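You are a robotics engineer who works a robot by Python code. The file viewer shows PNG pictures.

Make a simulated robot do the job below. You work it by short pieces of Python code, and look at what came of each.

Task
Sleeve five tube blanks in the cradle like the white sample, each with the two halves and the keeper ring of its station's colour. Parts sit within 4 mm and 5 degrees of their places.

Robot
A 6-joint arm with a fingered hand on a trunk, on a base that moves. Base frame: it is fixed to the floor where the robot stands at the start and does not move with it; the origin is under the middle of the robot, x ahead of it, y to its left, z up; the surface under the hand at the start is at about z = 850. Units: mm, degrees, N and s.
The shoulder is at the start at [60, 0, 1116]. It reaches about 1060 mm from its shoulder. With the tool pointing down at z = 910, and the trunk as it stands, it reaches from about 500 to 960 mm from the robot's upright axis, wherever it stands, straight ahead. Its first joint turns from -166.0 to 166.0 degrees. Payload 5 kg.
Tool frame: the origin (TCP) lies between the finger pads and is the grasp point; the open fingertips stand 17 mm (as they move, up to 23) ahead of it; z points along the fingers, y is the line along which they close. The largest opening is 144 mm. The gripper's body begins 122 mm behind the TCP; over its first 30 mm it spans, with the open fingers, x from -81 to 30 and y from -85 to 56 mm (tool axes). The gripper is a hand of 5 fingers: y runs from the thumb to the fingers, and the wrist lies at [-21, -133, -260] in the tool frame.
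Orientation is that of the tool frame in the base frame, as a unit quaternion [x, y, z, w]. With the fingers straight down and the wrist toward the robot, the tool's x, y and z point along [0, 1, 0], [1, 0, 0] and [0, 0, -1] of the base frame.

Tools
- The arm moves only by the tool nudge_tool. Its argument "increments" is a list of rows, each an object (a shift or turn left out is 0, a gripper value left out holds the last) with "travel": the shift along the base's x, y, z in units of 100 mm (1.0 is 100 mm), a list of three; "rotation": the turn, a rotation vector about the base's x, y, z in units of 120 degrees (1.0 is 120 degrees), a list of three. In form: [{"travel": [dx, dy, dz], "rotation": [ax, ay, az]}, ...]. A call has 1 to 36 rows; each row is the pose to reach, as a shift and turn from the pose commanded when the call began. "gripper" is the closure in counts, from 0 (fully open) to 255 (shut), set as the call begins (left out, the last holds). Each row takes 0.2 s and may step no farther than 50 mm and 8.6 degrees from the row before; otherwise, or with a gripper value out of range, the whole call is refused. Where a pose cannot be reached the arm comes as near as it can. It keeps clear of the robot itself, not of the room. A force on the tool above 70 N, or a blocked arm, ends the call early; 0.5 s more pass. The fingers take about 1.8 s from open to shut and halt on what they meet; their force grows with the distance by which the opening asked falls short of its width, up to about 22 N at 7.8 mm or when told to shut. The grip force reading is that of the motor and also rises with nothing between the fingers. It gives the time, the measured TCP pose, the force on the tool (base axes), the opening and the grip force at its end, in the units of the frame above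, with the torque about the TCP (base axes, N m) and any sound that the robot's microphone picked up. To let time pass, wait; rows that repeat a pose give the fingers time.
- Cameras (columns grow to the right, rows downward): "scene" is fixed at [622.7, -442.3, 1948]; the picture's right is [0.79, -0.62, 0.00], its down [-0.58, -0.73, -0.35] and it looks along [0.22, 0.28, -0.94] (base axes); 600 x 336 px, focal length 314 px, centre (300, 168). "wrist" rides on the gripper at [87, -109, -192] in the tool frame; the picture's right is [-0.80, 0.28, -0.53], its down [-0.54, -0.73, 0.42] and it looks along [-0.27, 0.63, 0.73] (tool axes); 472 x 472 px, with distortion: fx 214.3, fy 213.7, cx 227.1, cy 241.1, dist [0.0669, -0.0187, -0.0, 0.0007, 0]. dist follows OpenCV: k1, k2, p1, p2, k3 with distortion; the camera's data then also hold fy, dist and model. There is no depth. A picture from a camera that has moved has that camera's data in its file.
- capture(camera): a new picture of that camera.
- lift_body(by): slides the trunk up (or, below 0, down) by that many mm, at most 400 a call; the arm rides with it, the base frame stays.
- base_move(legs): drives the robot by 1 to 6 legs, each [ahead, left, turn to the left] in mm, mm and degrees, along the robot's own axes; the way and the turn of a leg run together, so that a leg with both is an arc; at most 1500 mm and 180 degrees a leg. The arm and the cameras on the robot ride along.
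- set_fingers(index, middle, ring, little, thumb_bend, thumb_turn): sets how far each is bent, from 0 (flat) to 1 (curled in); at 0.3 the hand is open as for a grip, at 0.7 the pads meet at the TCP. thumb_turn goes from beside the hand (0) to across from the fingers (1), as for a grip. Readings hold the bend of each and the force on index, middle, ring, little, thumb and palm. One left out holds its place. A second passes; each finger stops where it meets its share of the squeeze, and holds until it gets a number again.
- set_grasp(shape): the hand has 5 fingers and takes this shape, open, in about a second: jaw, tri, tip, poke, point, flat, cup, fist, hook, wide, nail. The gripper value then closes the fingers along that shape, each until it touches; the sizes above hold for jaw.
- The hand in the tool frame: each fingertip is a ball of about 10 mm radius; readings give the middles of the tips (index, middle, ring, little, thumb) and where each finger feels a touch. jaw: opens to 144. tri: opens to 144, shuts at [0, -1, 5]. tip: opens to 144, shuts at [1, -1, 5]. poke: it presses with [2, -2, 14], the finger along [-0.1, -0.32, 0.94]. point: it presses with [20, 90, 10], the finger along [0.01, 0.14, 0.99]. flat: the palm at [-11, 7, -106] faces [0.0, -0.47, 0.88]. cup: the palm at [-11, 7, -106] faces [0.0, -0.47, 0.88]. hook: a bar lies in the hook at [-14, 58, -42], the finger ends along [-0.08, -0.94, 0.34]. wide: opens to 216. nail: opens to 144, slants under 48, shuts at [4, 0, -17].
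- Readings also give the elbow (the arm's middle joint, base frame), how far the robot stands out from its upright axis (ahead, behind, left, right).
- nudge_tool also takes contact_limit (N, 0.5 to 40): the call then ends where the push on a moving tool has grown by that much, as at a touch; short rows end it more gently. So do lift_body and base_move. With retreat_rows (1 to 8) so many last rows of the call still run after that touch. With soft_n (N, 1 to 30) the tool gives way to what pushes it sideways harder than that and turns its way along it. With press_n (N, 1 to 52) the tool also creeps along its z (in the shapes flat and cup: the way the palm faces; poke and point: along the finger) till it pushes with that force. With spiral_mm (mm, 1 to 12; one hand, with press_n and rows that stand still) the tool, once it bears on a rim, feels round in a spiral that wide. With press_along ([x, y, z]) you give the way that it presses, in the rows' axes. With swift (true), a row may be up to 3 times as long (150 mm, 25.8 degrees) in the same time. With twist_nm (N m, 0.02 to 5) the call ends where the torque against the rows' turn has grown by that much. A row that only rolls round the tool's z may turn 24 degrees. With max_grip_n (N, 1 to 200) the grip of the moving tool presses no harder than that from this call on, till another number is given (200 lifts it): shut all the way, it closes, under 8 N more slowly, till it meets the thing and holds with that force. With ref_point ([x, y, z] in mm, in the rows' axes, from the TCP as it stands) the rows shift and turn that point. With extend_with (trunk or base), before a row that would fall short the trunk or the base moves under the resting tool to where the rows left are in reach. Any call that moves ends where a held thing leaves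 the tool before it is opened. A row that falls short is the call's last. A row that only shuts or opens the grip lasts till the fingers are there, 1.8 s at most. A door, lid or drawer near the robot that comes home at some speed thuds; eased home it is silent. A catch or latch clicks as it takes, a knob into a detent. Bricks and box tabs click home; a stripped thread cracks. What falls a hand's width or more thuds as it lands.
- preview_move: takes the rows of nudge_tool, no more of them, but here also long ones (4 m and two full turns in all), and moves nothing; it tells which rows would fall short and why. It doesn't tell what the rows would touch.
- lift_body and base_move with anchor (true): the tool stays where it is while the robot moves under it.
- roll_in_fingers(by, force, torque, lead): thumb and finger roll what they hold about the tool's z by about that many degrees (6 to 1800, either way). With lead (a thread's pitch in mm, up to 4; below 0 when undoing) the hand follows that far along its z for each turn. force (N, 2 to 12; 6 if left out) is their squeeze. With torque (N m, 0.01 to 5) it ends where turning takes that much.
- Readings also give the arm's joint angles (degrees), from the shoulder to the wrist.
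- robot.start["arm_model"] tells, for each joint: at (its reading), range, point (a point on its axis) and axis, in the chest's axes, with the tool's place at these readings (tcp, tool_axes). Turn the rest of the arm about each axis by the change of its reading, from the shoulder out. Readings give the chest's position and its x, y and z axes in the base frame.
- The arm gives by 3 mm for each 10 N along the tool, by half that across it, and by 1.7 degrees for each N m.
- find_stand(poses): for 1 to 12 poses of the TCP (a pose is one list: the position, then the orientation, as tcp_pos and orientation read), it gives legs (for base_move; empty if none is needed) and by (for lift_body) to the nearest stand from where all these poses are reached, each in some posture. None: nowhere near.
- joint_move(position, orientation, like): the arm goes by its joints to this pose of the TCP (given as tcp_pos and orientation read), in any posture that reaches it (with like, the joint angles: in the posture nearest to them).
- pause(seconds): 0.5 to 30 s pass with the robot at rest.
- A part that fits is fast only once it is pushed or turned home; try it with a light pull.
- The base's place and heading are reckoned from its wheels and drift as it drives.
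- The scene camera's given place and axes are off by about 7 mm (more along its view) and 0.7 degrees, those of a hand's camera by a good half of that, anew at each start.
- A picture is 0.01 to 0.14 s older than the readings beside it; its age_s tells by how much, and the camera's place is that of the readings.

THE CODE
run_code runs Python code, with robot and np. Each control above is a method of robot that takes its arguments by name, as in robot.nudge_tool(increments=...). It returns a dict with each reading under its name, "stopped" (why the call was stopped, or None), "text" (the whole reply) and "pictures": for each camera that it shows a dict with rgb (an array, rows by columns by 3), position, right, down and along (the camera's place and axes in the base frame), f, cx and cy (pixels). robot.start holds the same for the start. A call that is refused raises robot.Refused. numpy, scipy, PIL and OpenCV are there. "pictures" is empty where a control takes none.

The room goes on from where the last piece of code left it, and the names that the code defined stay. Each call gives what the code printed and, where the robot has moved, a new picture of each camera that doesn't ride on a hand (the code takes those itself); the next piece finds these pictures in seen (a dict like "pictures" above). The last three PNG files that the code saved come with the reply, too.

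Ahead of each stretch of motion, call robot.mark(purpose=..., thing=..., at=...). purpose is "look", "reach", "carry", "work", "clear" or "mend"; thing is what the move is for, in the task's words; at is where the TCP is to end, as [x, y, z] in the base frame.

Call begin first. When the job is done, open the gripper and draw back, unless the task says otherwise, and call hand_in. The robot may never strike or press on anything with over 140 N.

Request:
begin()

```text
The code runs in /workdir/runs/start0.
time_s: 0.0
tcp_pos: [546.3, -99.4, 1100.3]
orientation: [0.707, 0.707, -0.001, 0.001]
force: [-0.5, 0.4, -0.2]
torque: [-0.03, 0.01, 0.01]
width: 143.7
gripper_force: 0.0
shape: jaw
bend: [0.3, 0.3, 0.3, 0.3, 0.3, 0.97]
finger forces: [0.0, 0.0, 0.0, 0.1, 0.1, 0.0]
fingertips: [[8.9, 81.4, 4.9], [-15.7, 81.7, 6.8], [-38.8, 82.8, -0.3], [-60.3, 79.8, -26.0], [-0.6, -83.0, 2.7]]
joint angles: [19.0, -10.2, 0.0, 121.4, 9.4, 40.7, -42.4]
elbow: [34.9, 8.1, 1471.1]
trunk travel left (down, up): [-525.0, 65.0]
robot x, y, heading: [-3.2, -1.7, 0.3]
stands out: [654.0, 319.0, 319.0, 319.0]
chest position: [0.6, -0.3, 1115.8]
chest axes: [[1.0, 0.0, -0.0005], [0.0, 1.0, -0.0002], [0.0005, 0.0002, 1.0]]
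at 0 s; pictures: scene
```

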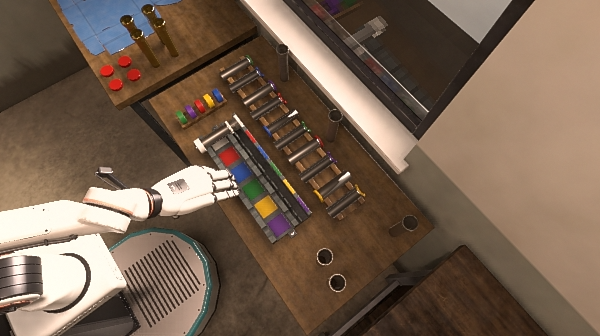

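```python
from PIL import Image
import cv2
print({k:(v if k!='pictures' else list(v)) for k,v in robot.start.items()})
s=robot.capture(camera='scene'); w=robot.capture(camera='wrist')
S=s['pictures']['scene']; W=w['pictures']['wrist']
print({k:v for k,v in S.items() if k!='rgb'}); print({k:v for k,v in W.items() if k!='rgb'})
Image.fromarray(S['rgb']).crop((150,20,450,320)).resize((1500,1500),Image.LANCZOS).save('s.png')
Image.fromarray(W['rgb']).resize((1416,1416),Image.LANCZOS).save('w.png')
```

```text
{'stopped': None, 'text': 'time_s: 0.0\ntcp_pos: [546.3, -99.4, 1100.3]\norientation: [0.707, 0.707, -0.001, 0.001]\nforce: [-0.5, 0.4, -0.2]\ntorque: [-0.03, 0.01, 0.01]\nwidth: 143.7\ngripper_force: 0.0\nshape: jaw\nbend: [0.3, 0.3, 0.3, 0.3, 0.3, 0.97]\nfinger forces: [0.0, 0.0, 0.0, 0.1, 0.1, 0.0]\nfingertips: [[8.9, 81.4, 4.9], [-15.7, 81.7, 6.8], [-38.8, 82.8, -0.3], [-60.3, 79.8, -26.0], [-0.6, -83.0, 2.7]]\njoint angles: [19.0, -10.2, 0.0, 121.4, 9.4, 40.7, -42.4]\nelbow: [34.9, 8.1, 1471.1]\ntrunk travel left (down, up): [-525.0, 65.0]\nrobot x, y, heading: [-3.2, -1.7, 0.3]\nstands out: [654.0, 319.0, 319.0, 319.0]\nchest position: [0.6, -0.3, 1115.8]\nchest axes: [[1.0, 0.0, -0.0005], [0.0, 1.0, -0.0002], [0.0005, 0.0002, 1.0]]', 'time_s': 0.0, 'tcp_pos': [546.3, -99.4, 1100.3], 'orientation': [0.707, 0.707, -0.001, 0.001], 'force': [-0.5, 0.4, -0.2], 'torque': [-0.03, 0.01, 0.01], 'width': 143.7, 'gripper_force': 0.0, 'shape': 'jaw', 'bend': [0.3, 0.3, 0.3, 0.3, 0.3, 0.97], 'finger forces': [0.0, 0.0, 0.0, 0.1, 0.1, 0.0], 'fingertips': [[8.9, 81.4, 4.9], [-15.7, 81.7, 6.8], [-38.8, 82.8, -0.3], [-60.3, 79.8, -26.0], [-0.6, -83.0, 2.7]], 'joint angles': [19.0, -10.2, 0.0, 121.4, 9.4, 40.7, -42.4], 'elbow': [34.9, 8.1, 1471.1], 'trunk travel left (down, up)':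 [-525.0, 65.0], 'robot x, y, heading': [-3.2, -1.7, 0.3], 'stands out': [654.0, 319.0, 319.0, 319.0], 'chest position': [0.6, -0.3, 1115.8], 'chest axes': [[1.0, 0.0, -0.0005], [0.0, 1.0, -0.0002], [0.0005, 0.0002, 1.0]], 'pictures': ['scene', 'wrist'], 'arm_model': {'at': [18.96, -10.23, 0.0, 121.37, 9.41, 40.67, -42.37], 'range': [[-164.0, 164.0], [-84.0, 118.0], [0.0, 0.0], [2.0, 147.0], [-164.0, 164.0], [-164.0, 164.0], [-172.0, 172.0]], 'point': [[59.5, -0.1, -171.4], [59.4, -0.2, 0.3], [41.6, 5.9, 104.7], [36.3, 7.7, 355.3], [165.4, -36.7, 344.5], [411.6, -121.2, 244.1], [453.7, -121.2, 188.2]], 'axis': [[0.0005, 0.0002, -1.0], [0.3248, 0.9458, 0.0003], [0.0, 0.0, 0.0], [0.3248, 0.9458, 0.0003], [0.8823, -0.3029, -0.3602], [0.7671, 0.6398, -0.0478], [0.6023, 0.0001, -0.7983]], 'slides': [False, False, False, False, False, False, False], 'tcp': [545.1, -99.9, -16.1], 'tool_axes': [[0.0, 1.0, 0.0001], [1.0, 0.0, 0.0006], [0.0006, 0.0001, -1.0]]}}
{'position': array([ 622.7, -442.3, 1948. ]), 'right': array([ 0.7856, -0.6187,  0.    ]), 'down': array([-0.5787, -0.7349, -0.3536]), 'along': array([ 0.2188,  0.2778, -0.9354]), 'f': 314.2, 'cx': 300.0, 'cy': 168.0, 'age_s': 0.071}
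{'position': array([ 437.6,  -13.6, 1291. ]), 'right': array([ 0.2839, -0.7957,  0.5349]), 'down': array([-0.7257, -0.543 , -0.4224]), 'along': array([ 0.6266, -0.2684, -0.7316]), 'f': 214.3, 'cx': 227.1, 'cy': 241.1, 'fy': 213.7, 'dist': array([ 0.0669, -0.0187, -0.    ,  0.0007,  0.    ]), 'model': 'radial', 'age_s': 0.036}
at 0 s; pictures: s.png, w.png
```

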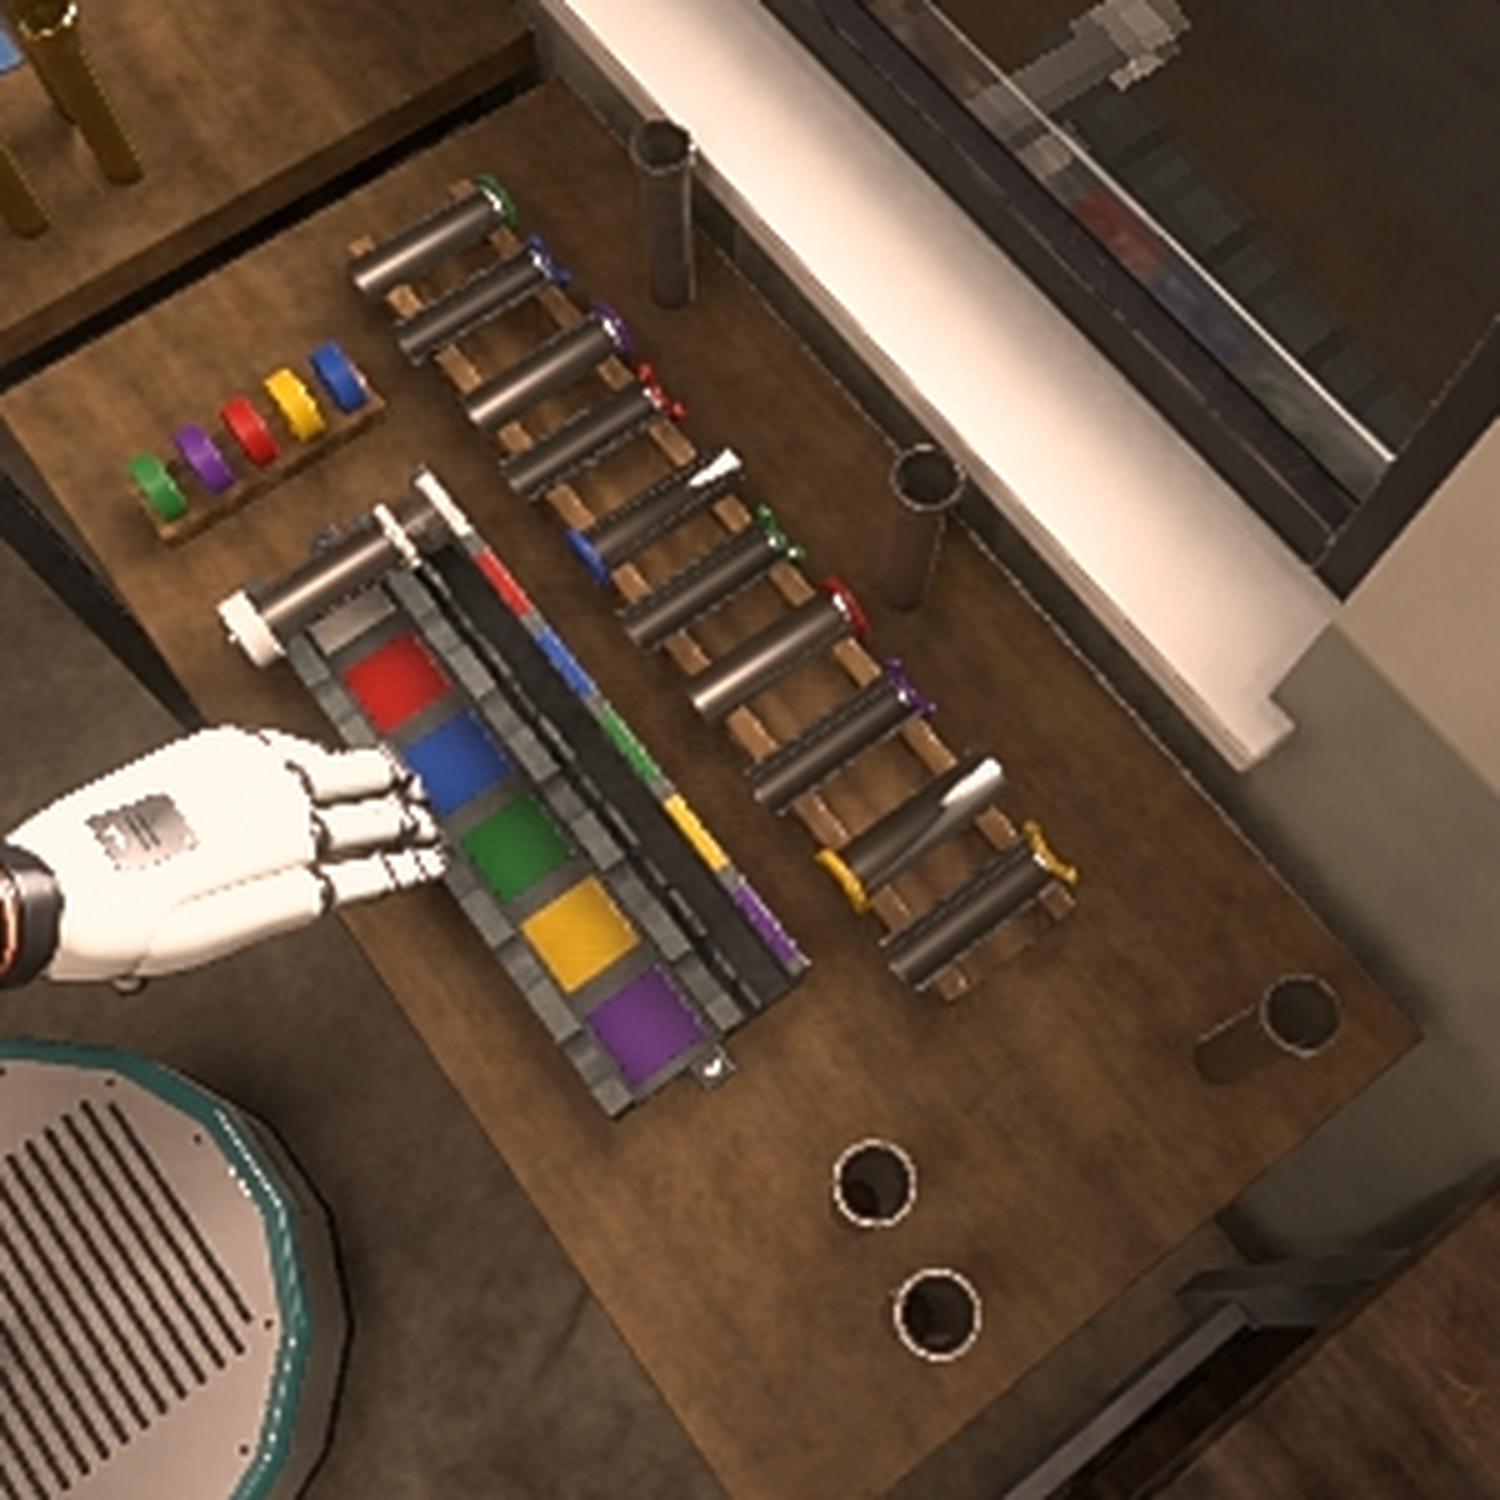

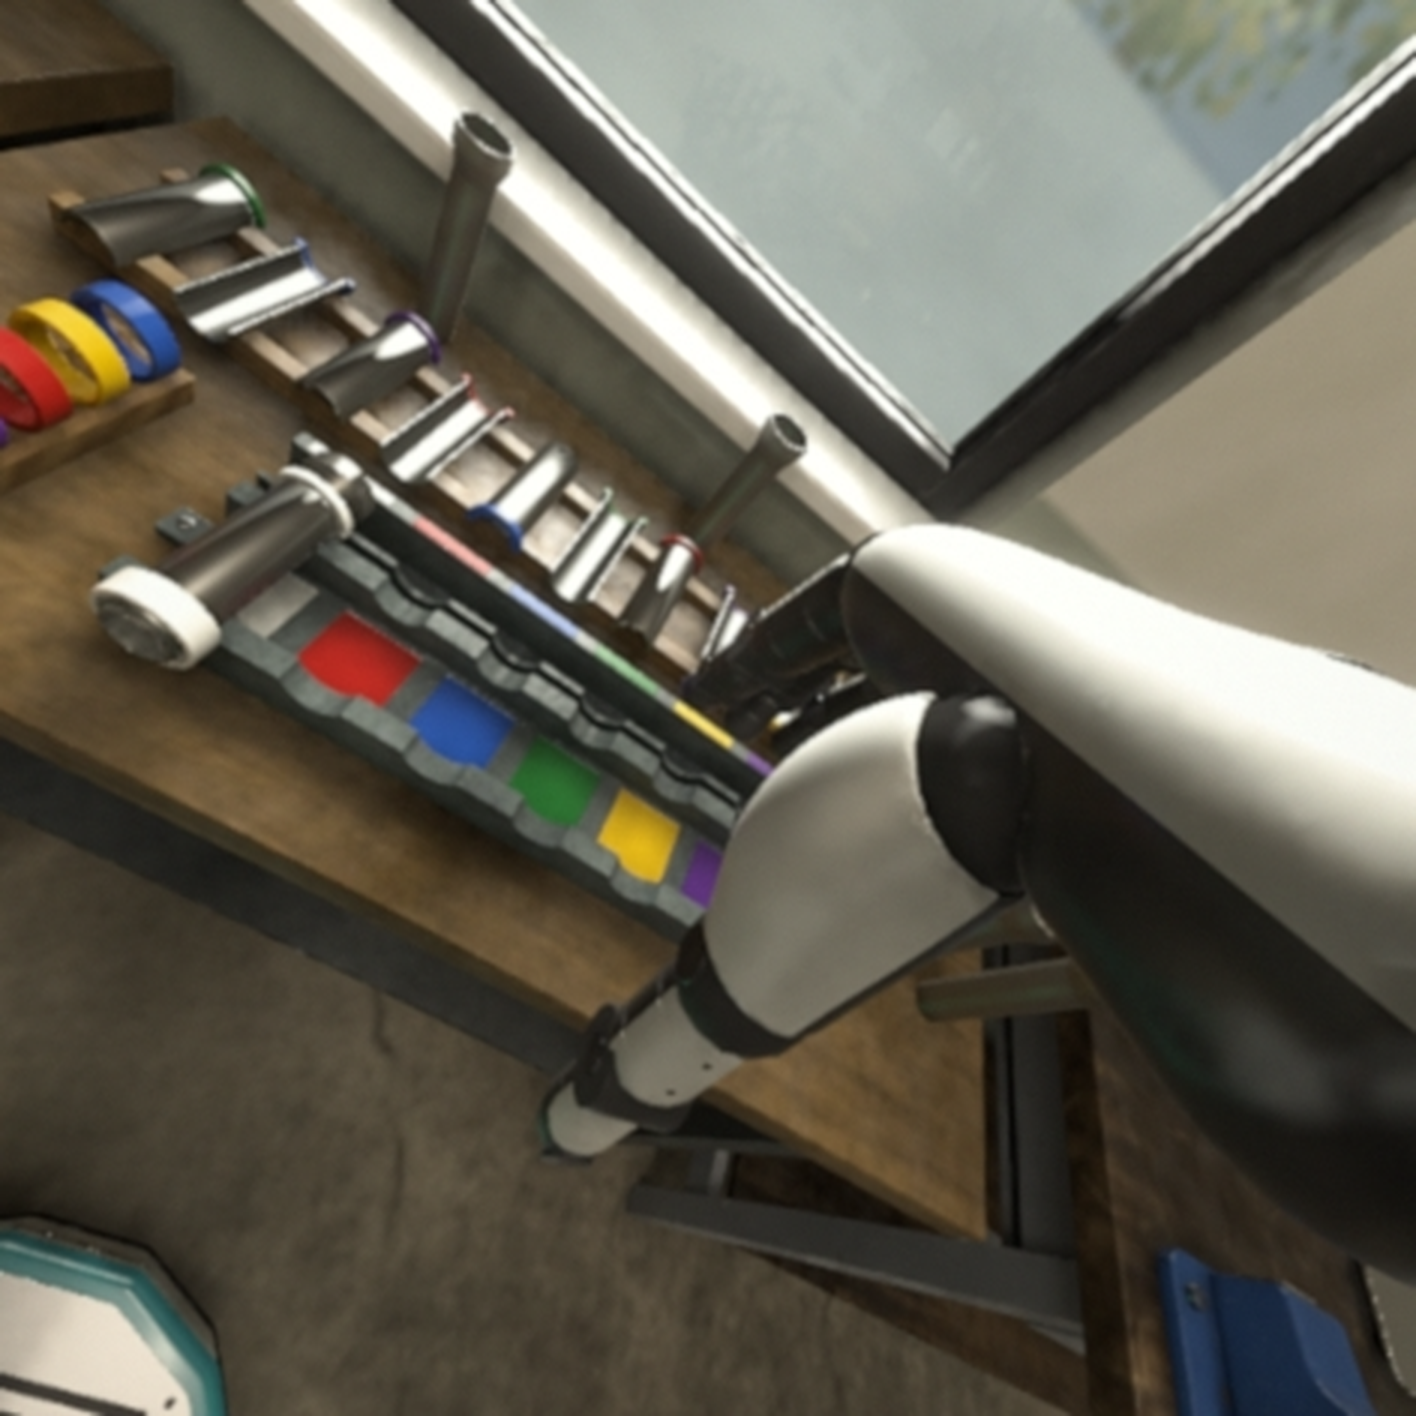

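```python
from scipy.spatial.transform import Rotation as Rot
def cap(cam,n=1):
    ims=[]
    for i in range(n):
        p=robot.capture(camera=cam)['pictures'][cam]; ims.append(p['rgb'].astype(float))
    p=dict(p); p['rgb']=np.clip(np.mean(ims,0),0,255).astype(np.uint8); p['rgbf']=np.mean(ims,0).astype(np.float32)
    return p
def proj(p,P):
    P=np.asarray(P,float); d=P-p['position']
    x=d@p['right']; y=d@p['down']; z=d@p['along']
    x=x/z; y=y/z
    if 'dist' in p:
        k1,k2,p1,p2,k3=p['dist']; r2=x*x+y*y; f=1+k1*r2+k2*r2*r2+k3*r2**3
        x,y=x*f+2*p1*x*y+p2*(r2+2*x*x), y*f+p1*(r2+2*y*y)+2*p2*x*y
    return np.stack([p['cx']+p['f']*x,p['cy']+p.get('fy',p['f'])*y],-1)
def ray(p,uv):
    u,v=uv; x=(u-p['cx'])/p['f']; y=(v-p['cy'])/p.get('fy',p['f'])
    if 'dist' in p:
        k1,k2,p1,p2,k3=p['dist']; x0,y0=x,y
        for i in range(30):
            r2=x*x+y*y; f=1+k1*r2+k2*r2*r2+k3*r2**3
            x=(x0-(2*p1*x*y+p2*(r2+2*x*x)))/f; y=(y0-(p1*(r2+2*y*y)+2*p2*x*y))/f
    d=x*p['right']+y*p['down']+p['along']; return d/np.linalg.norm(d)
def hit(p,uv,z):
    d=ray(p,uv); return p['position']+d*(z-p['position'][2])/d[2]
def tri(obs):
    A=np.zeros((3,3)); b=np.zeros(3)
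    for p,uv in obs:
        d=ray(p,uv); M=np.eye(3)-np.outer(d,d); A+=M; b+=M@p['position']
    X=np.linalg.solve(A,b); return X,[np.round(proj(p,X)-uv,1) for p,uv in obs]
def ortho(p,z,xr,yr,sc=2.0,grid=50,gain=1.0):
    # image: up = +x, left = +y
    xs=np.arange(xr[1],xr[0],-1/sc); ys=np.arange(yr[1],yr[0],-1/sc)
    X,Y=np.meshgrid(xs,ys,indexing='ij'); P=np.stack([X,Y,np.full_like(X,z)],-1)
    uv=proj(p,P).astype(np.float32)
    im=cv2.remap(p['rgb'],uv[...,0],uv[...,1],cv2.INTER_CUBIC)
    im=np.clip(255*(im/255.)**(1/gain),0,255).astype(np.uint8).copy()
    if grid:
        for x in np.arange(np.ceil(xr[0]/grid)*grid,xr[1],grid):
            r=int(round((xr[1]-x)*sc)); cv2.putText(im,'%d'%x,(2,r-2),0,0.45,(0,255,255),1)
            for y in np.arange(np.ceil(yr[0]/grid)*grid,yr[1],grid):
                c=int(round((yr[1]-y)*sc)); cv2.drawMarker(im,(c,r),(0,255,255),cv2.MARKER_CROSS,7,1)
        for y in np.arange(np.ceil(yr[0]/grid)*grid,yr[1],grid):
            c=int(round((yr[1]-y)*sc)); cv2.putText(im,'%d'%y,(c+2,12),0,0.45,(0,255,255),1)
    return im
def save(im,n): Image.fromarray(im).save(n)
def crop(p,box,sc,gain=1.0,ticks=10):
    im=np.array(Image.fromarray(p['rgb']).crop(box).resize((int((box[2]-box[0])*sc),int((box[3]-box[1])*sc)),Image.BICUBIC))
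    im=np.clip(255*(im/255.)**(1/gain),0,255).astype(np.uint8).copy()
    if ticks:
        for u in range(-(-box[0]//ticks)*ticks,box[2],ticks):
            c=int((u+.5-box[0])*sc); cv2.line(im,(c,0),(c,6),(0,255,255),1); cv2.putText(im,str(u),(c-10,18),0,0.4,(0,255,255),1)
        for v in range(-(-box[1]//ticks)*ticks,box[3],ticks):
            r=int((v+.5-box[1])*sc); cv2.line(im,(0,r),(6,r),(0,255,255),1); cv2.putText(im,str(v),(8,r+4),0,0.4,(0,255,255),1)
    return im
S0=cap('scene',8); W0=cap('wrist',8)
save(ortho(S0,870,(450,1080),(-620,420),1.6,gain=1.3),'a.png')
save(ortho(W0,870,(450,1080),(-620,420),1.6,gain=1.3),'b.png')
save(crop(W0,(20,130,150,240),11,1.3),'c.png')
```

```text
at 0 s; pictures: a.png, b.png, c.png
```

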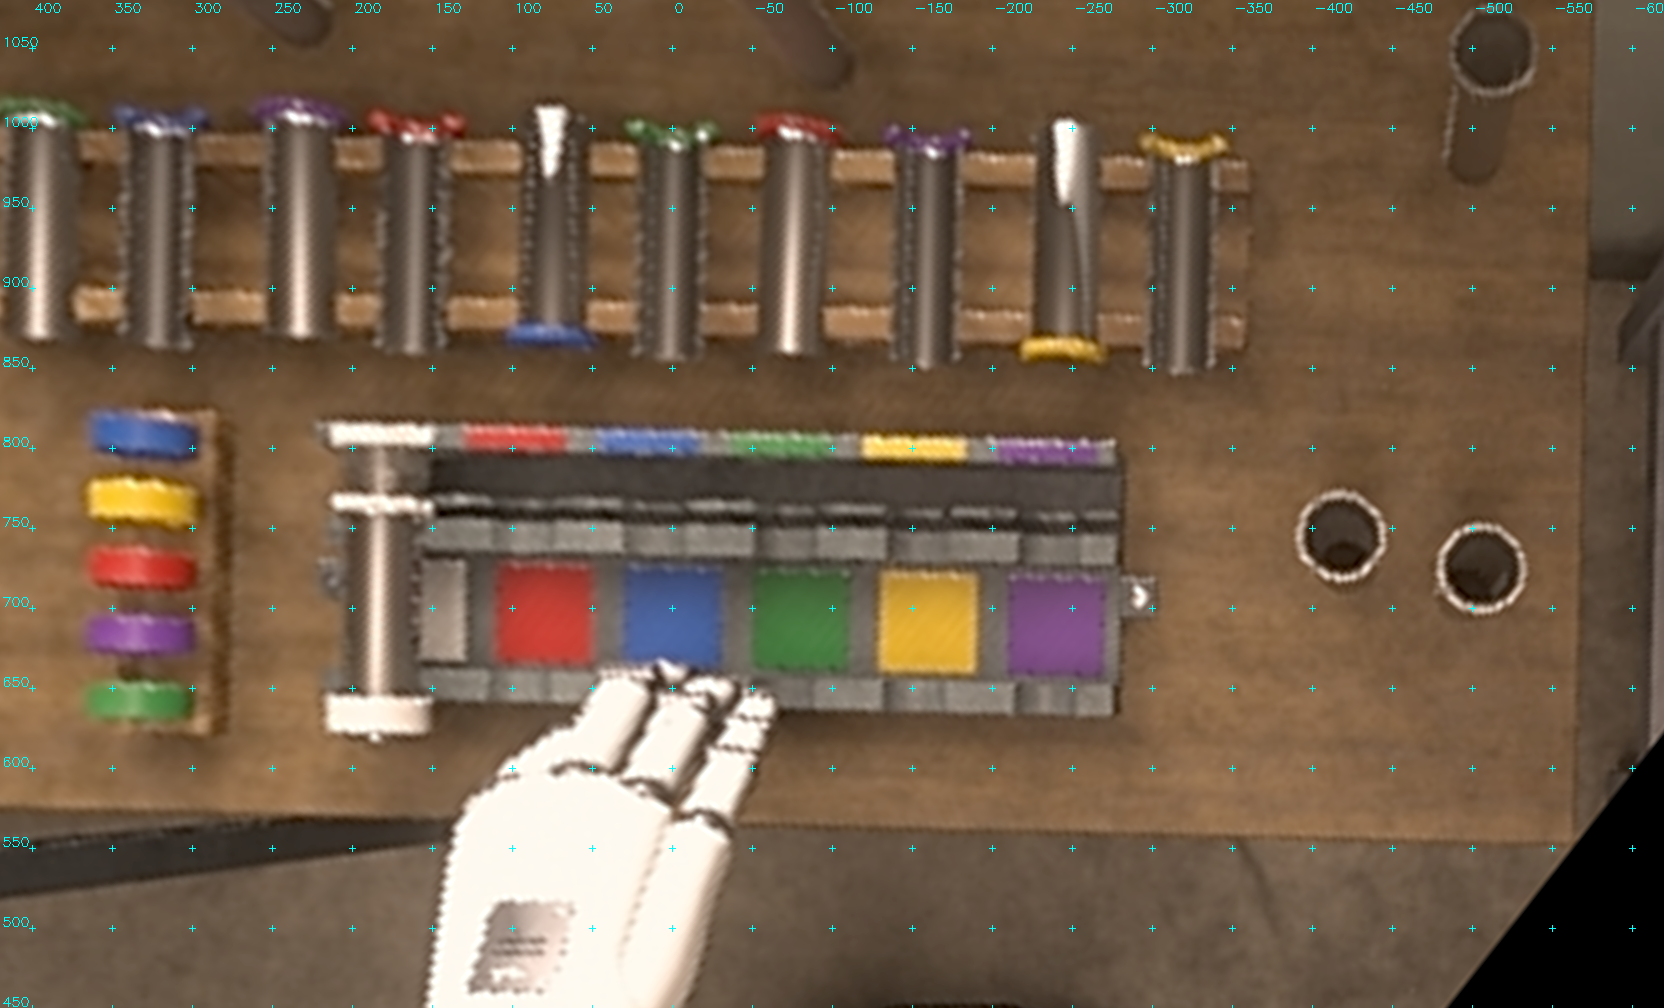

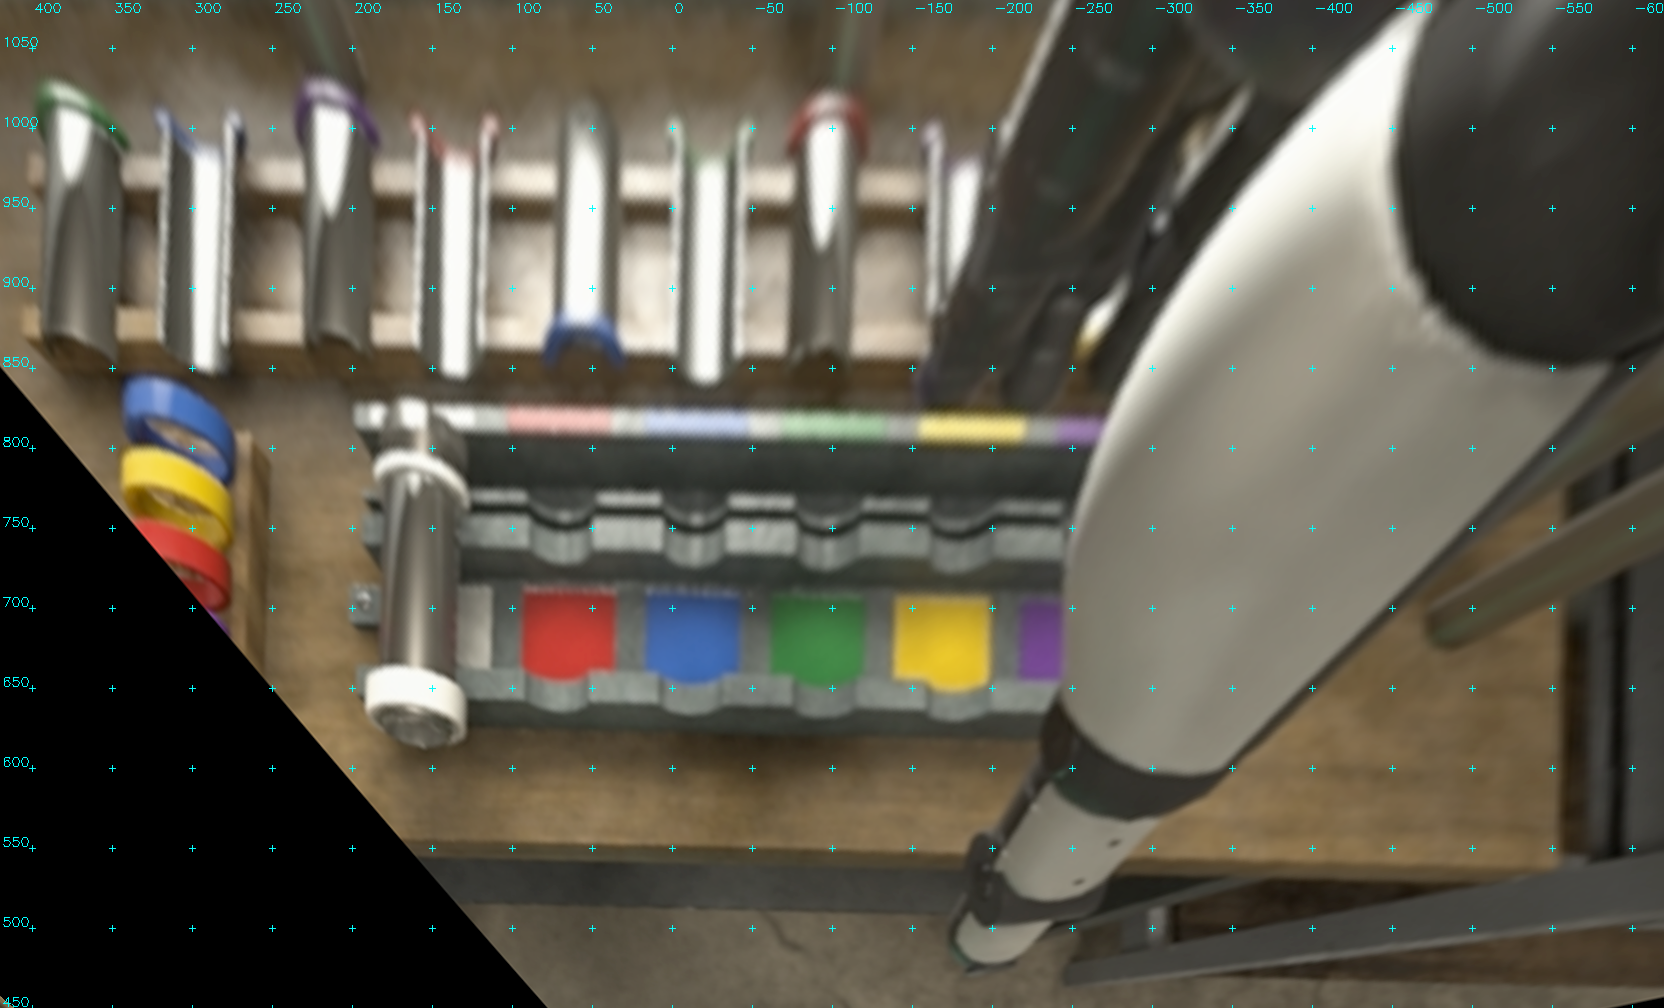

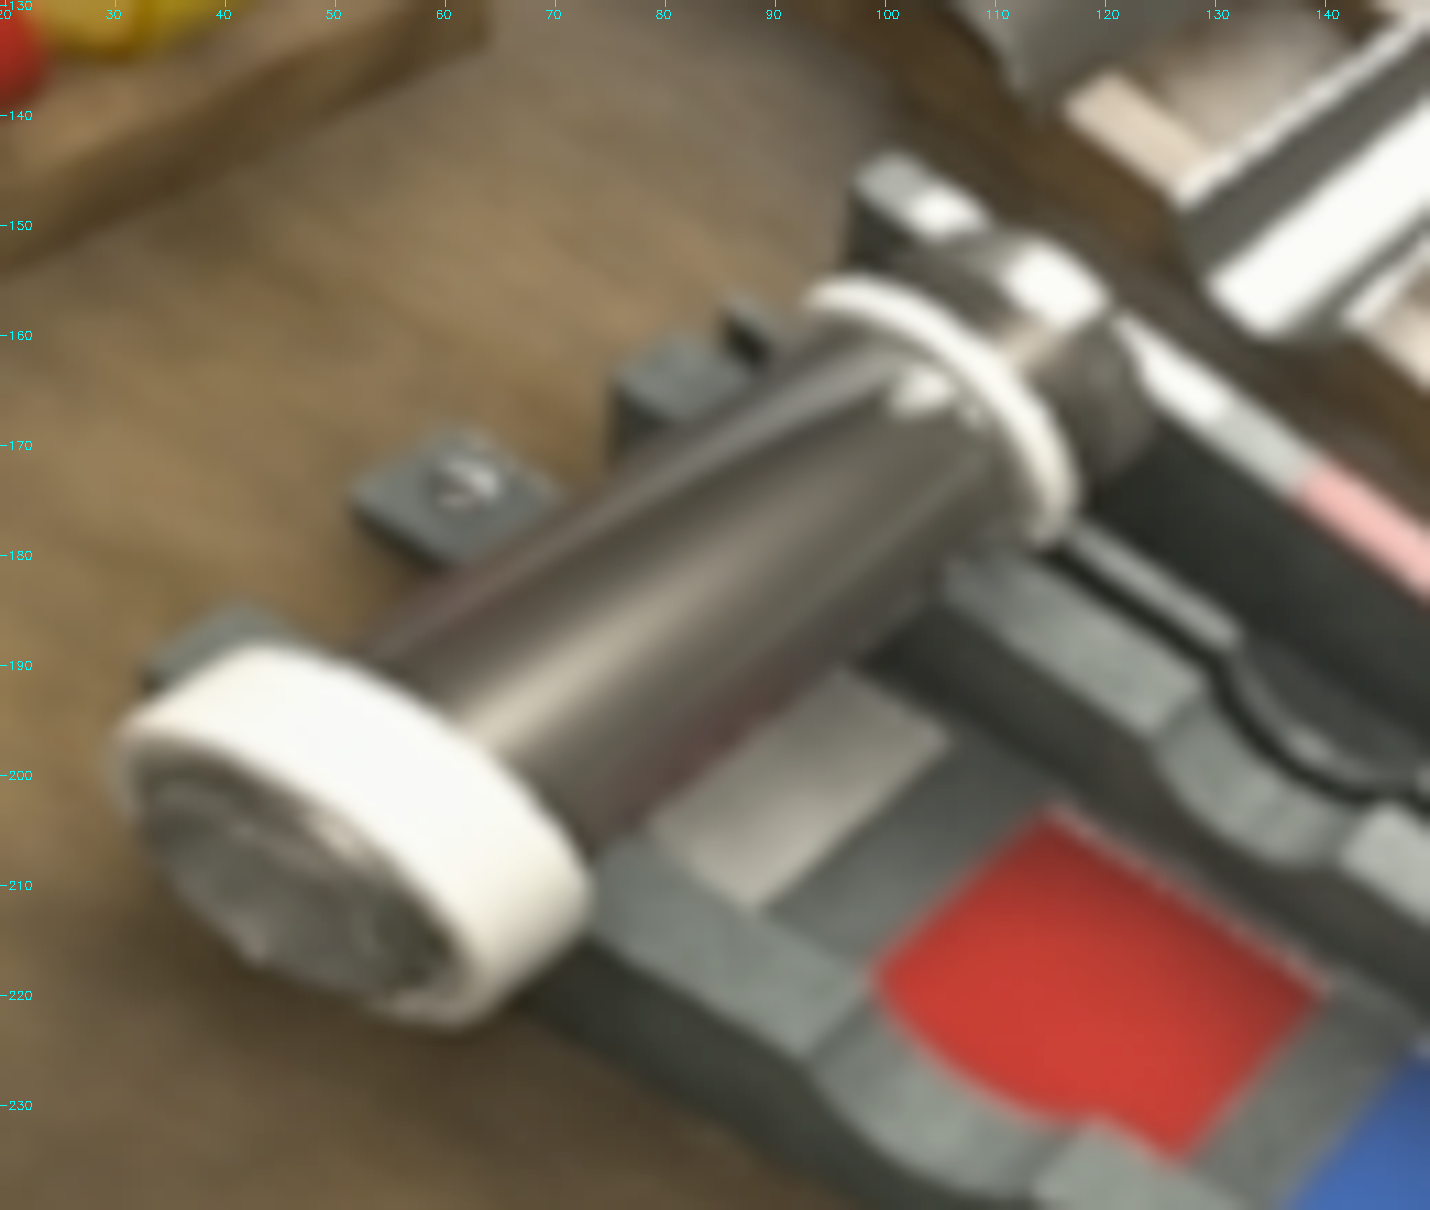

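```python
save(crop(S0,(240,30,360,150),10,1.4),'a.png')
save(crop(S0,(300,190,440,310),10,1.4),'b.png')
save(crop(W0,(110,20,290,200),8,1.3),'c.png')
AM=robot.start['arm_model']
def fk(q,full=False):
    # chest frame
    T=np.eye(4); pts=[]
    for i in range(7):
        a=np.array(AM['axis'][i],float); p=np.array(AM['point'][i],float)
        pts.append((T@np.r_[p,1])[:3])
        if np.linalg.norm(a)<.5: continue
        a/=np.linalg.norm(a); R=Rot.from_rotvec(a*np.radians(q[i]-AM['at'][i])).as_matrix()
        M=np.eye(4); M[:3,:3]=R; M[:3,3]=p-R@p; T=T@M
    R0=np.array(AM['tool_axes']).T; R0=Rot.from_matrix(R0).as_matrix()
    P=(T@np.r_[AM['tcp'],1])[:3]; R=T[:3,:3]@R0
    return (P,R,np.array(pts)) if full else (P,R)
print(np.round(fk(AM['at'],True)[2]))
print(np.round(fk([0,0,0,0,0,0,0],True)[2]), fk([0]*7))
```

```text
[[  60.   -0. -171.]
 [  59.   -0.    0.]
 [  42.    6.  105.]
 [  36.    8.  355.]
 [ 165.  -37.  344.]
 [ 412. -121.  244.]
 [ 454. -121.  188.]]
[[  60.   -0. -171.]
 [  59.   -0.    0.]
 [  59.   -0.  106.]
 [  98.   -0.  354.]
 [  59.   -0.  485.]
 [  59.   -0.  764.]
 [  59.   -0.  834.]] (array([ 108.93236639,   20.91633902, 1052.36371788]), array([[-2.38531842e-04, -7.98999569e-01,  6.01331549e-01],
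       [ 9.99999951e-01, -3.12879242e-04, -1.90552936e-05],
       [ 2.03369330e-04,  6.01331515e-01,  7.98999604e-01]]))
at 0 s; pictures: a.png, b.png, c.png
```

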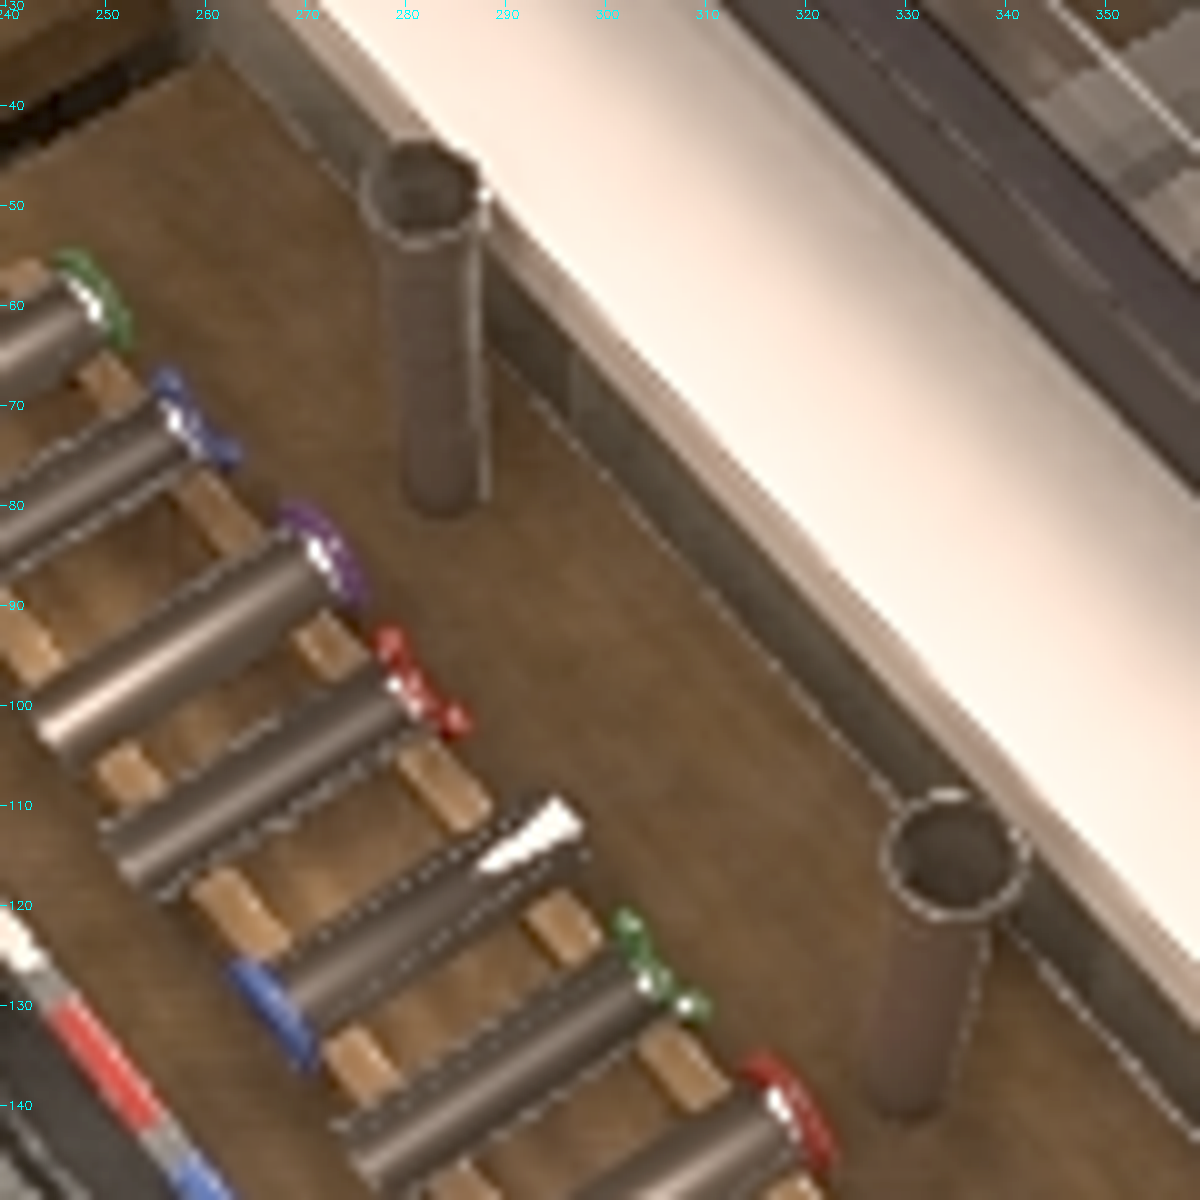

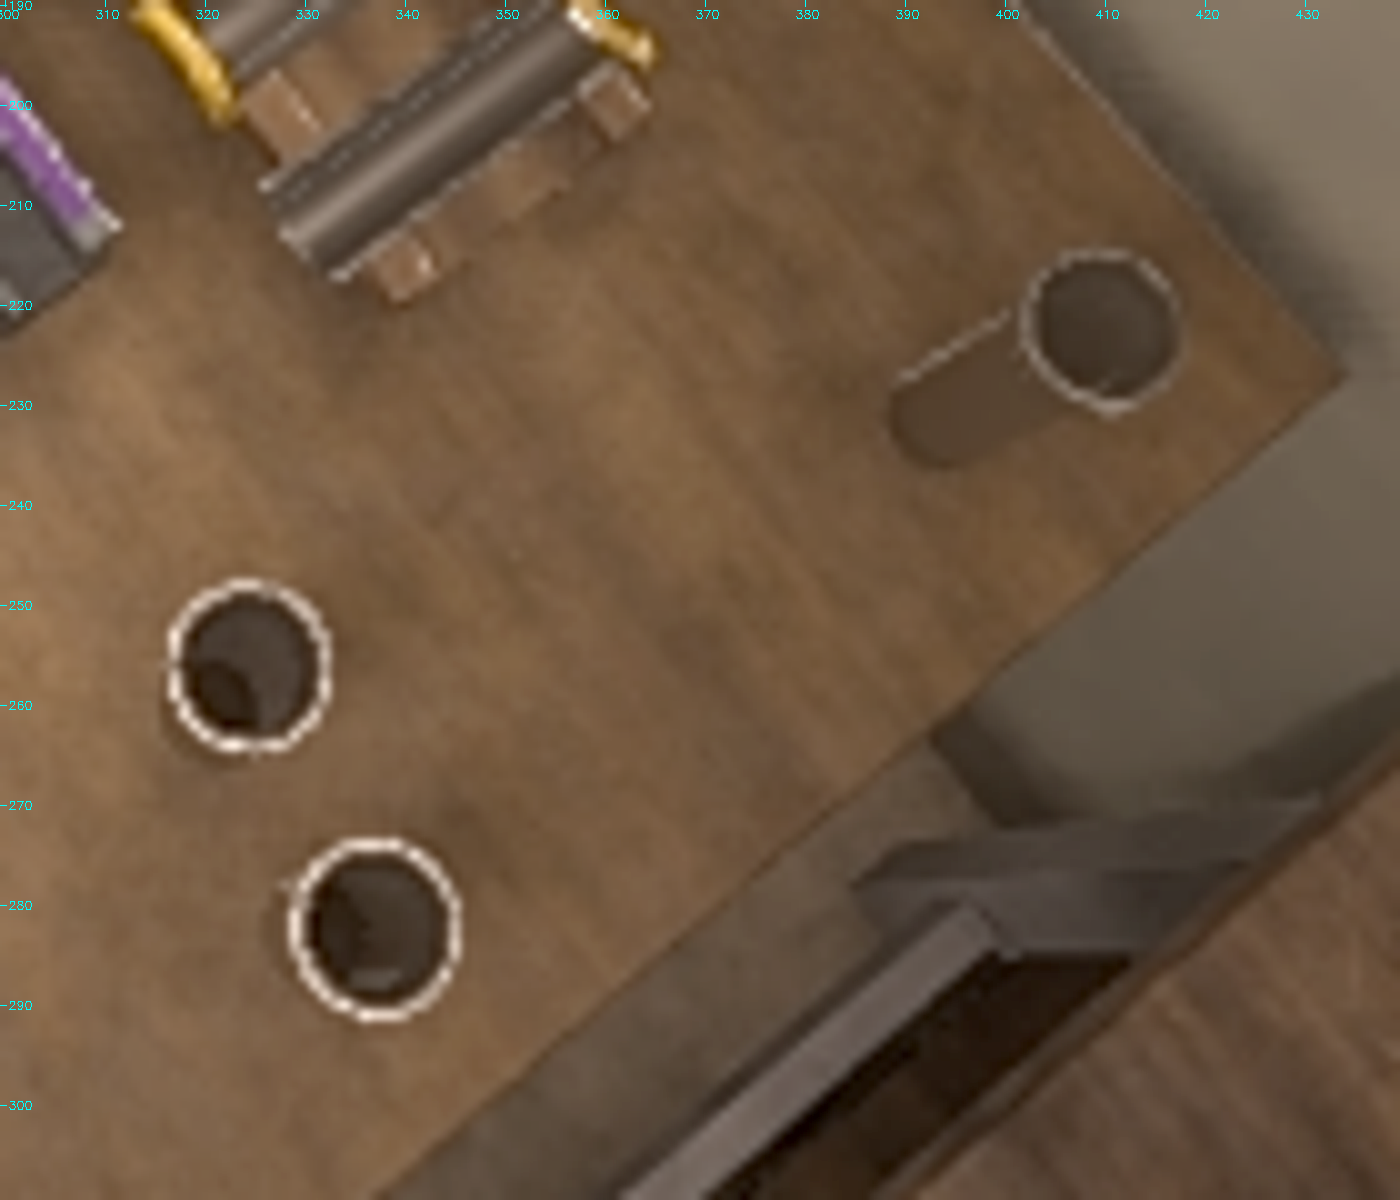

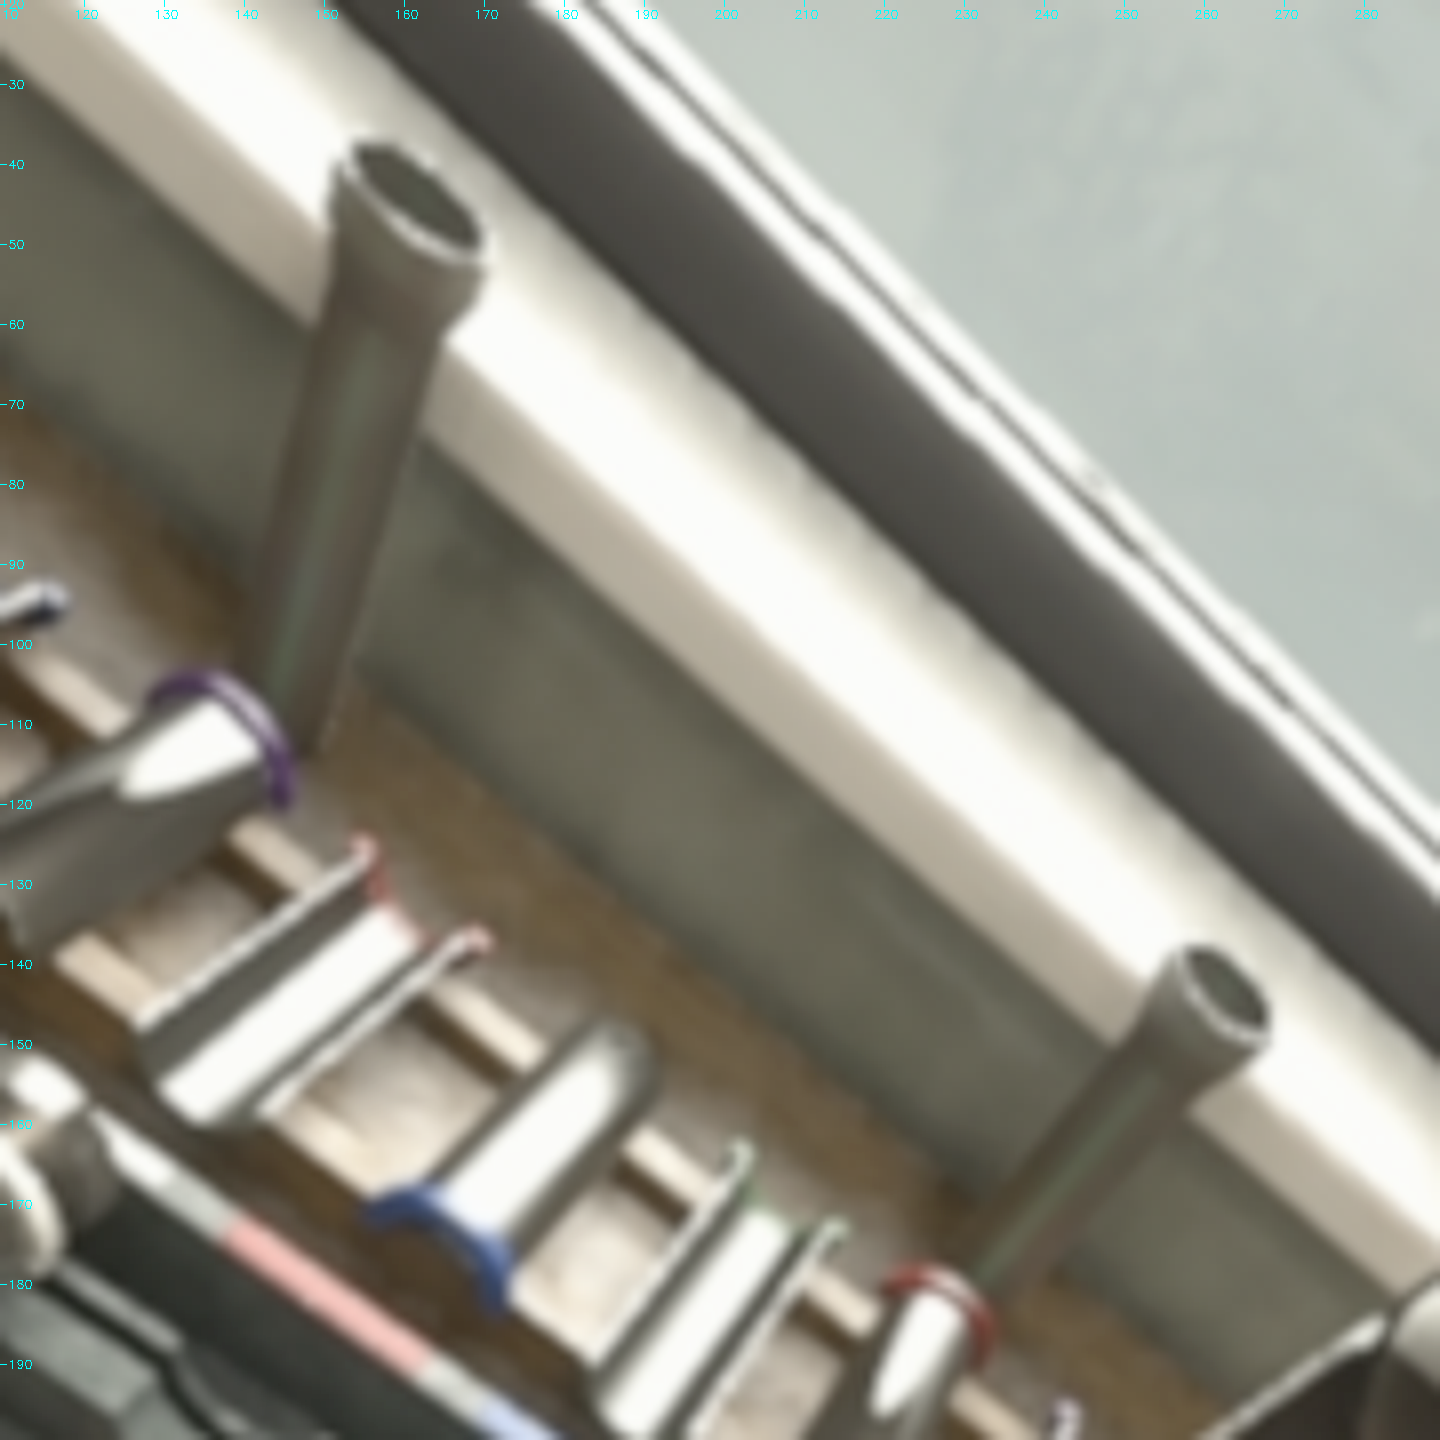

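```python
def o2p(p,cr,z=870,x1=1080,y1=420,sc=1.6): return proj(p,[x1-cr[1]/sc,y1-cr[0]/sc,z])
pairs={'t1':((282.0,48.8),(161.5,44.5)),'t2':((335.0,115.0),(262.25,143.25))}
for n,a,b in [('rpL',(497,563),(523,592)),('rpR',(593,565),(616,594)),('bpL',(625,566),(646,595)),('bpR',(722,567),(740,596)),('gpL',(753,568),(771,596)),('gpR',(850,570),(864,598)),('ypL',(880,571),(894,598)),('ypR',(977,572),(990,600)),
  ('rsL',(465,437),(508,420)),('rsR',(567,439),(612,421)),('bsL',(598,440),(645,422)),('bsR',(700,442),(748,423)),('gsL',(730,443),(782,424)),('gsR',(832,445),(885,426)),('ysL',(862,446),(920,427)),('ysR',(966,448),(1025,428)),('tc',(1575,842),(1560,878))]:
    pairs[n]=(o2p(S0,a),o2p(W0,b))
for n,(a,b) in pairs.items():
    X,e=tri([(S0,a),(W0,b)]); print(n,X.round(1),e)
for uv in [(282.0,48.8),(335.0,115.0),(409.7,222.5),(324.5,256.0),(337.0,282.5)]:
    print(hit(S0,uv,1030).round())
for uv in [(283,77),(329.5,137),(393.5,231)]:
    print(hit(S0,uv,850).round())
from scipy.optimize import least_squares
LO=np.array([r[0] for r in AM['range']]); HI=np.array([r[1] for r in AM['range']]); IDX=[0,1,3,4,5,6]
def ik1(P,R,q0):
    def f(x):
        q=np.zeros(7); q[IDX]=x; p,r=fk(q)
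        return np.r_[p-P,Rot.from_matrix(r@R.T).as_rotvec()*300]
    x0=np.clip(np.array(q0,float)[IDX],LO[IDX]+.01,HI[IDX]-.01)
    s=least_squares(f,x0,bounds=(LO[IDX],HI[IDX]),max_nfev=60)
    q=np.zeros(7); q[IDX]=s.x; return q,np.linalg.norm(s.fun)
RR=np.diag([1.,-1,-1]); RL=np.diag([-1.,1,-1]); RF=np.array([[0,1,0],[1,0,0],[0,0,-1.]])
def rx(a): return Rot.from_euler('x',a,degrees=True).as_matrix()
def ry(a): return Rot.from_euler('y',a,degrees=True).as_matrix()
def rz(a): return Rot.from_euler('z',a,degrees=True).as_matrix()
rng=np.random.default_rng(0)
def ikall(P,R,n=14):
    out=[]
    for i in range(n):
        q0=np.array([np.degrees(-np.arctan2(P[1],P[0]-60)),20,0,90,rng.uniform(-160,160),rng.uniform(-160,160),rng.uniform(-170,170)])
        q,e=ik1(P,R,q0)
        if e<1 and not any(np.abs(q-o).max()<3 for o in out): out.append(q)
    return out
ch=np.array([220,0,1116.])
for nm,P,R in [('R mid',[700,-50,900],RR),('L mid',[700,-50,900],RL),('R gU',[925,380,890],RR),('R yL',[915,-320,890],RR),('L yU',[915,-245,890],RL),('L bU',[925,60,890],RL),('R t2',[1040,-100,960],ry(-65)@RR),('R t4',[720,-420,950],rz(-45)@ry(-75)@RR)]:
    print(nm,[q.round().tolist() for q in ikall(np.array(P)-ch,R)])
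```

```text
t1 [1077.8  234.5 1016.6] [array([1.4, 2.2]), array([-2.2, -5. ])]
t2 [1045.9  -98.3 1019.9] [array([0.6, 2.6]), array([-0.8, -3.4])]
rpL [725.2 105.6 857. ] [array([0.6, 2.6]), array([-2.2, -4.5])]
rpR [722.7  44.4 860. ] [array([0.3, 2.7]), array([-1.6, -4.4])]
bpL [721.9  24.6 860.2] [array([0.2, 2.6]), array([-1.4, -4.2])]
bpR [720.4 -36.4 862.1] [array([-0.1,  2.6]), array([-1., -4.])]
gpL [719.4 -56.2 863.7] [array([-0.1,  2.6]), array([-0.9, -4. ])]
gpR [ 717.9 -116.2  863.9] [array([-0.3,  2.5]), array([-0.7, -3.7])]
ypL [ 717.1 -135.1  865.2] [array([-0.4,  2.5]), array([-0.6, -3.6])]
ypR [ 715.7 -195.8  866.1] [array([-0.6,  2.6]), array([-0.5, -3.7])]
rsL [798.4 103.7 898.9] [array([0.8, 2.5]), array([-2.1, -4.3])]
rsR [796.1  41.6 901.1] [array([0.5, 2.5]), array([-1.6, -4. ])]
bsL [795.   22.3 902.1] [array([0.5, 2.5]), array([-1.5, -4. ])]
bsR [793.3 -38.5 903. ] [array([0.2, 2.4]), array([-1. , -3.5])]
gsL [791.9 -57.7 904.8] [array([0.2, 2.6]), array([-1. , -3.7])]
gsR [ 790.6 -118.   904.5] [array([-0.1,  2.4]), array([-0.8, -3.3])]
ysL [ 789.  -137.2  906.5] [array([-0.1,  2.6]), array([-0.8, -3.6])]
ysR [ 788.1 -198.5  906. ] [array([-0.3,  2.4]), array([-0.6, -3.1])]
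tc [ 543.4 -568.3  857.1] [array([-1.9,  2.8]), array([-1.1, -5.5])]
[1073.  236. 1030.]
[1046.  -93. 1030.]
[ 984. -503. 1030.]
[ 727. -421. 1030.]
[ 709. -497. 1030.]
[1076.  249.  850.]
[1049.  -86.  850.]
[ 990. -501.  850.]
R mid [[-12.0, 13.0, 0.0, 128.0, 154.0, -67.0, -29.0], [-12.0, 13.0, 0.0, 128.0, -63.0, 67.0, 114.0]]
L mid [[23.0, 22.0, 0.0, 115.0, 16.0, 77.0, -157.0], [23.0, 22.0, 0.0, 115.0, -121.0, -77.0, 66.0]]
R gU []
R yL [[17.0, 45.0, 0.0, 78.0, 152.0, -64.0, -63.0], [17.0, 45.0, 0.0, 78.0, -62.0, 64.0, 82.0]]
L yU [[30.0, 72.0, 0.0, 30.0, -10.0, 121.0, -163.0], [30.0, 72.0, 0.0, 30.0, -107.0, -121.0, 101.0]]
L bU [[6.0, 49.0, 0.0, 70.0, 15.0, 84.0, -137.0], [6.0, 49.0, 0.0, 70.0, -117.0, -84.0, 91.0]]
R t2 [[-4.0, 39.0, 0.0, 107.0, -135.0, 56.0, -152.0], [-4.0, 39.0, 0.0, 107.0, 75.0, -56.0, 58.0]]
R t4 [[22.0, 35.0, 0.0, 130.0, -140.0, 84.0, -138.0], [22.0, 35.0, 0.0, 130.0, 89.0, -84.0, 91.0]]
at 0 s; pictures: none, as the robot has not moved
```

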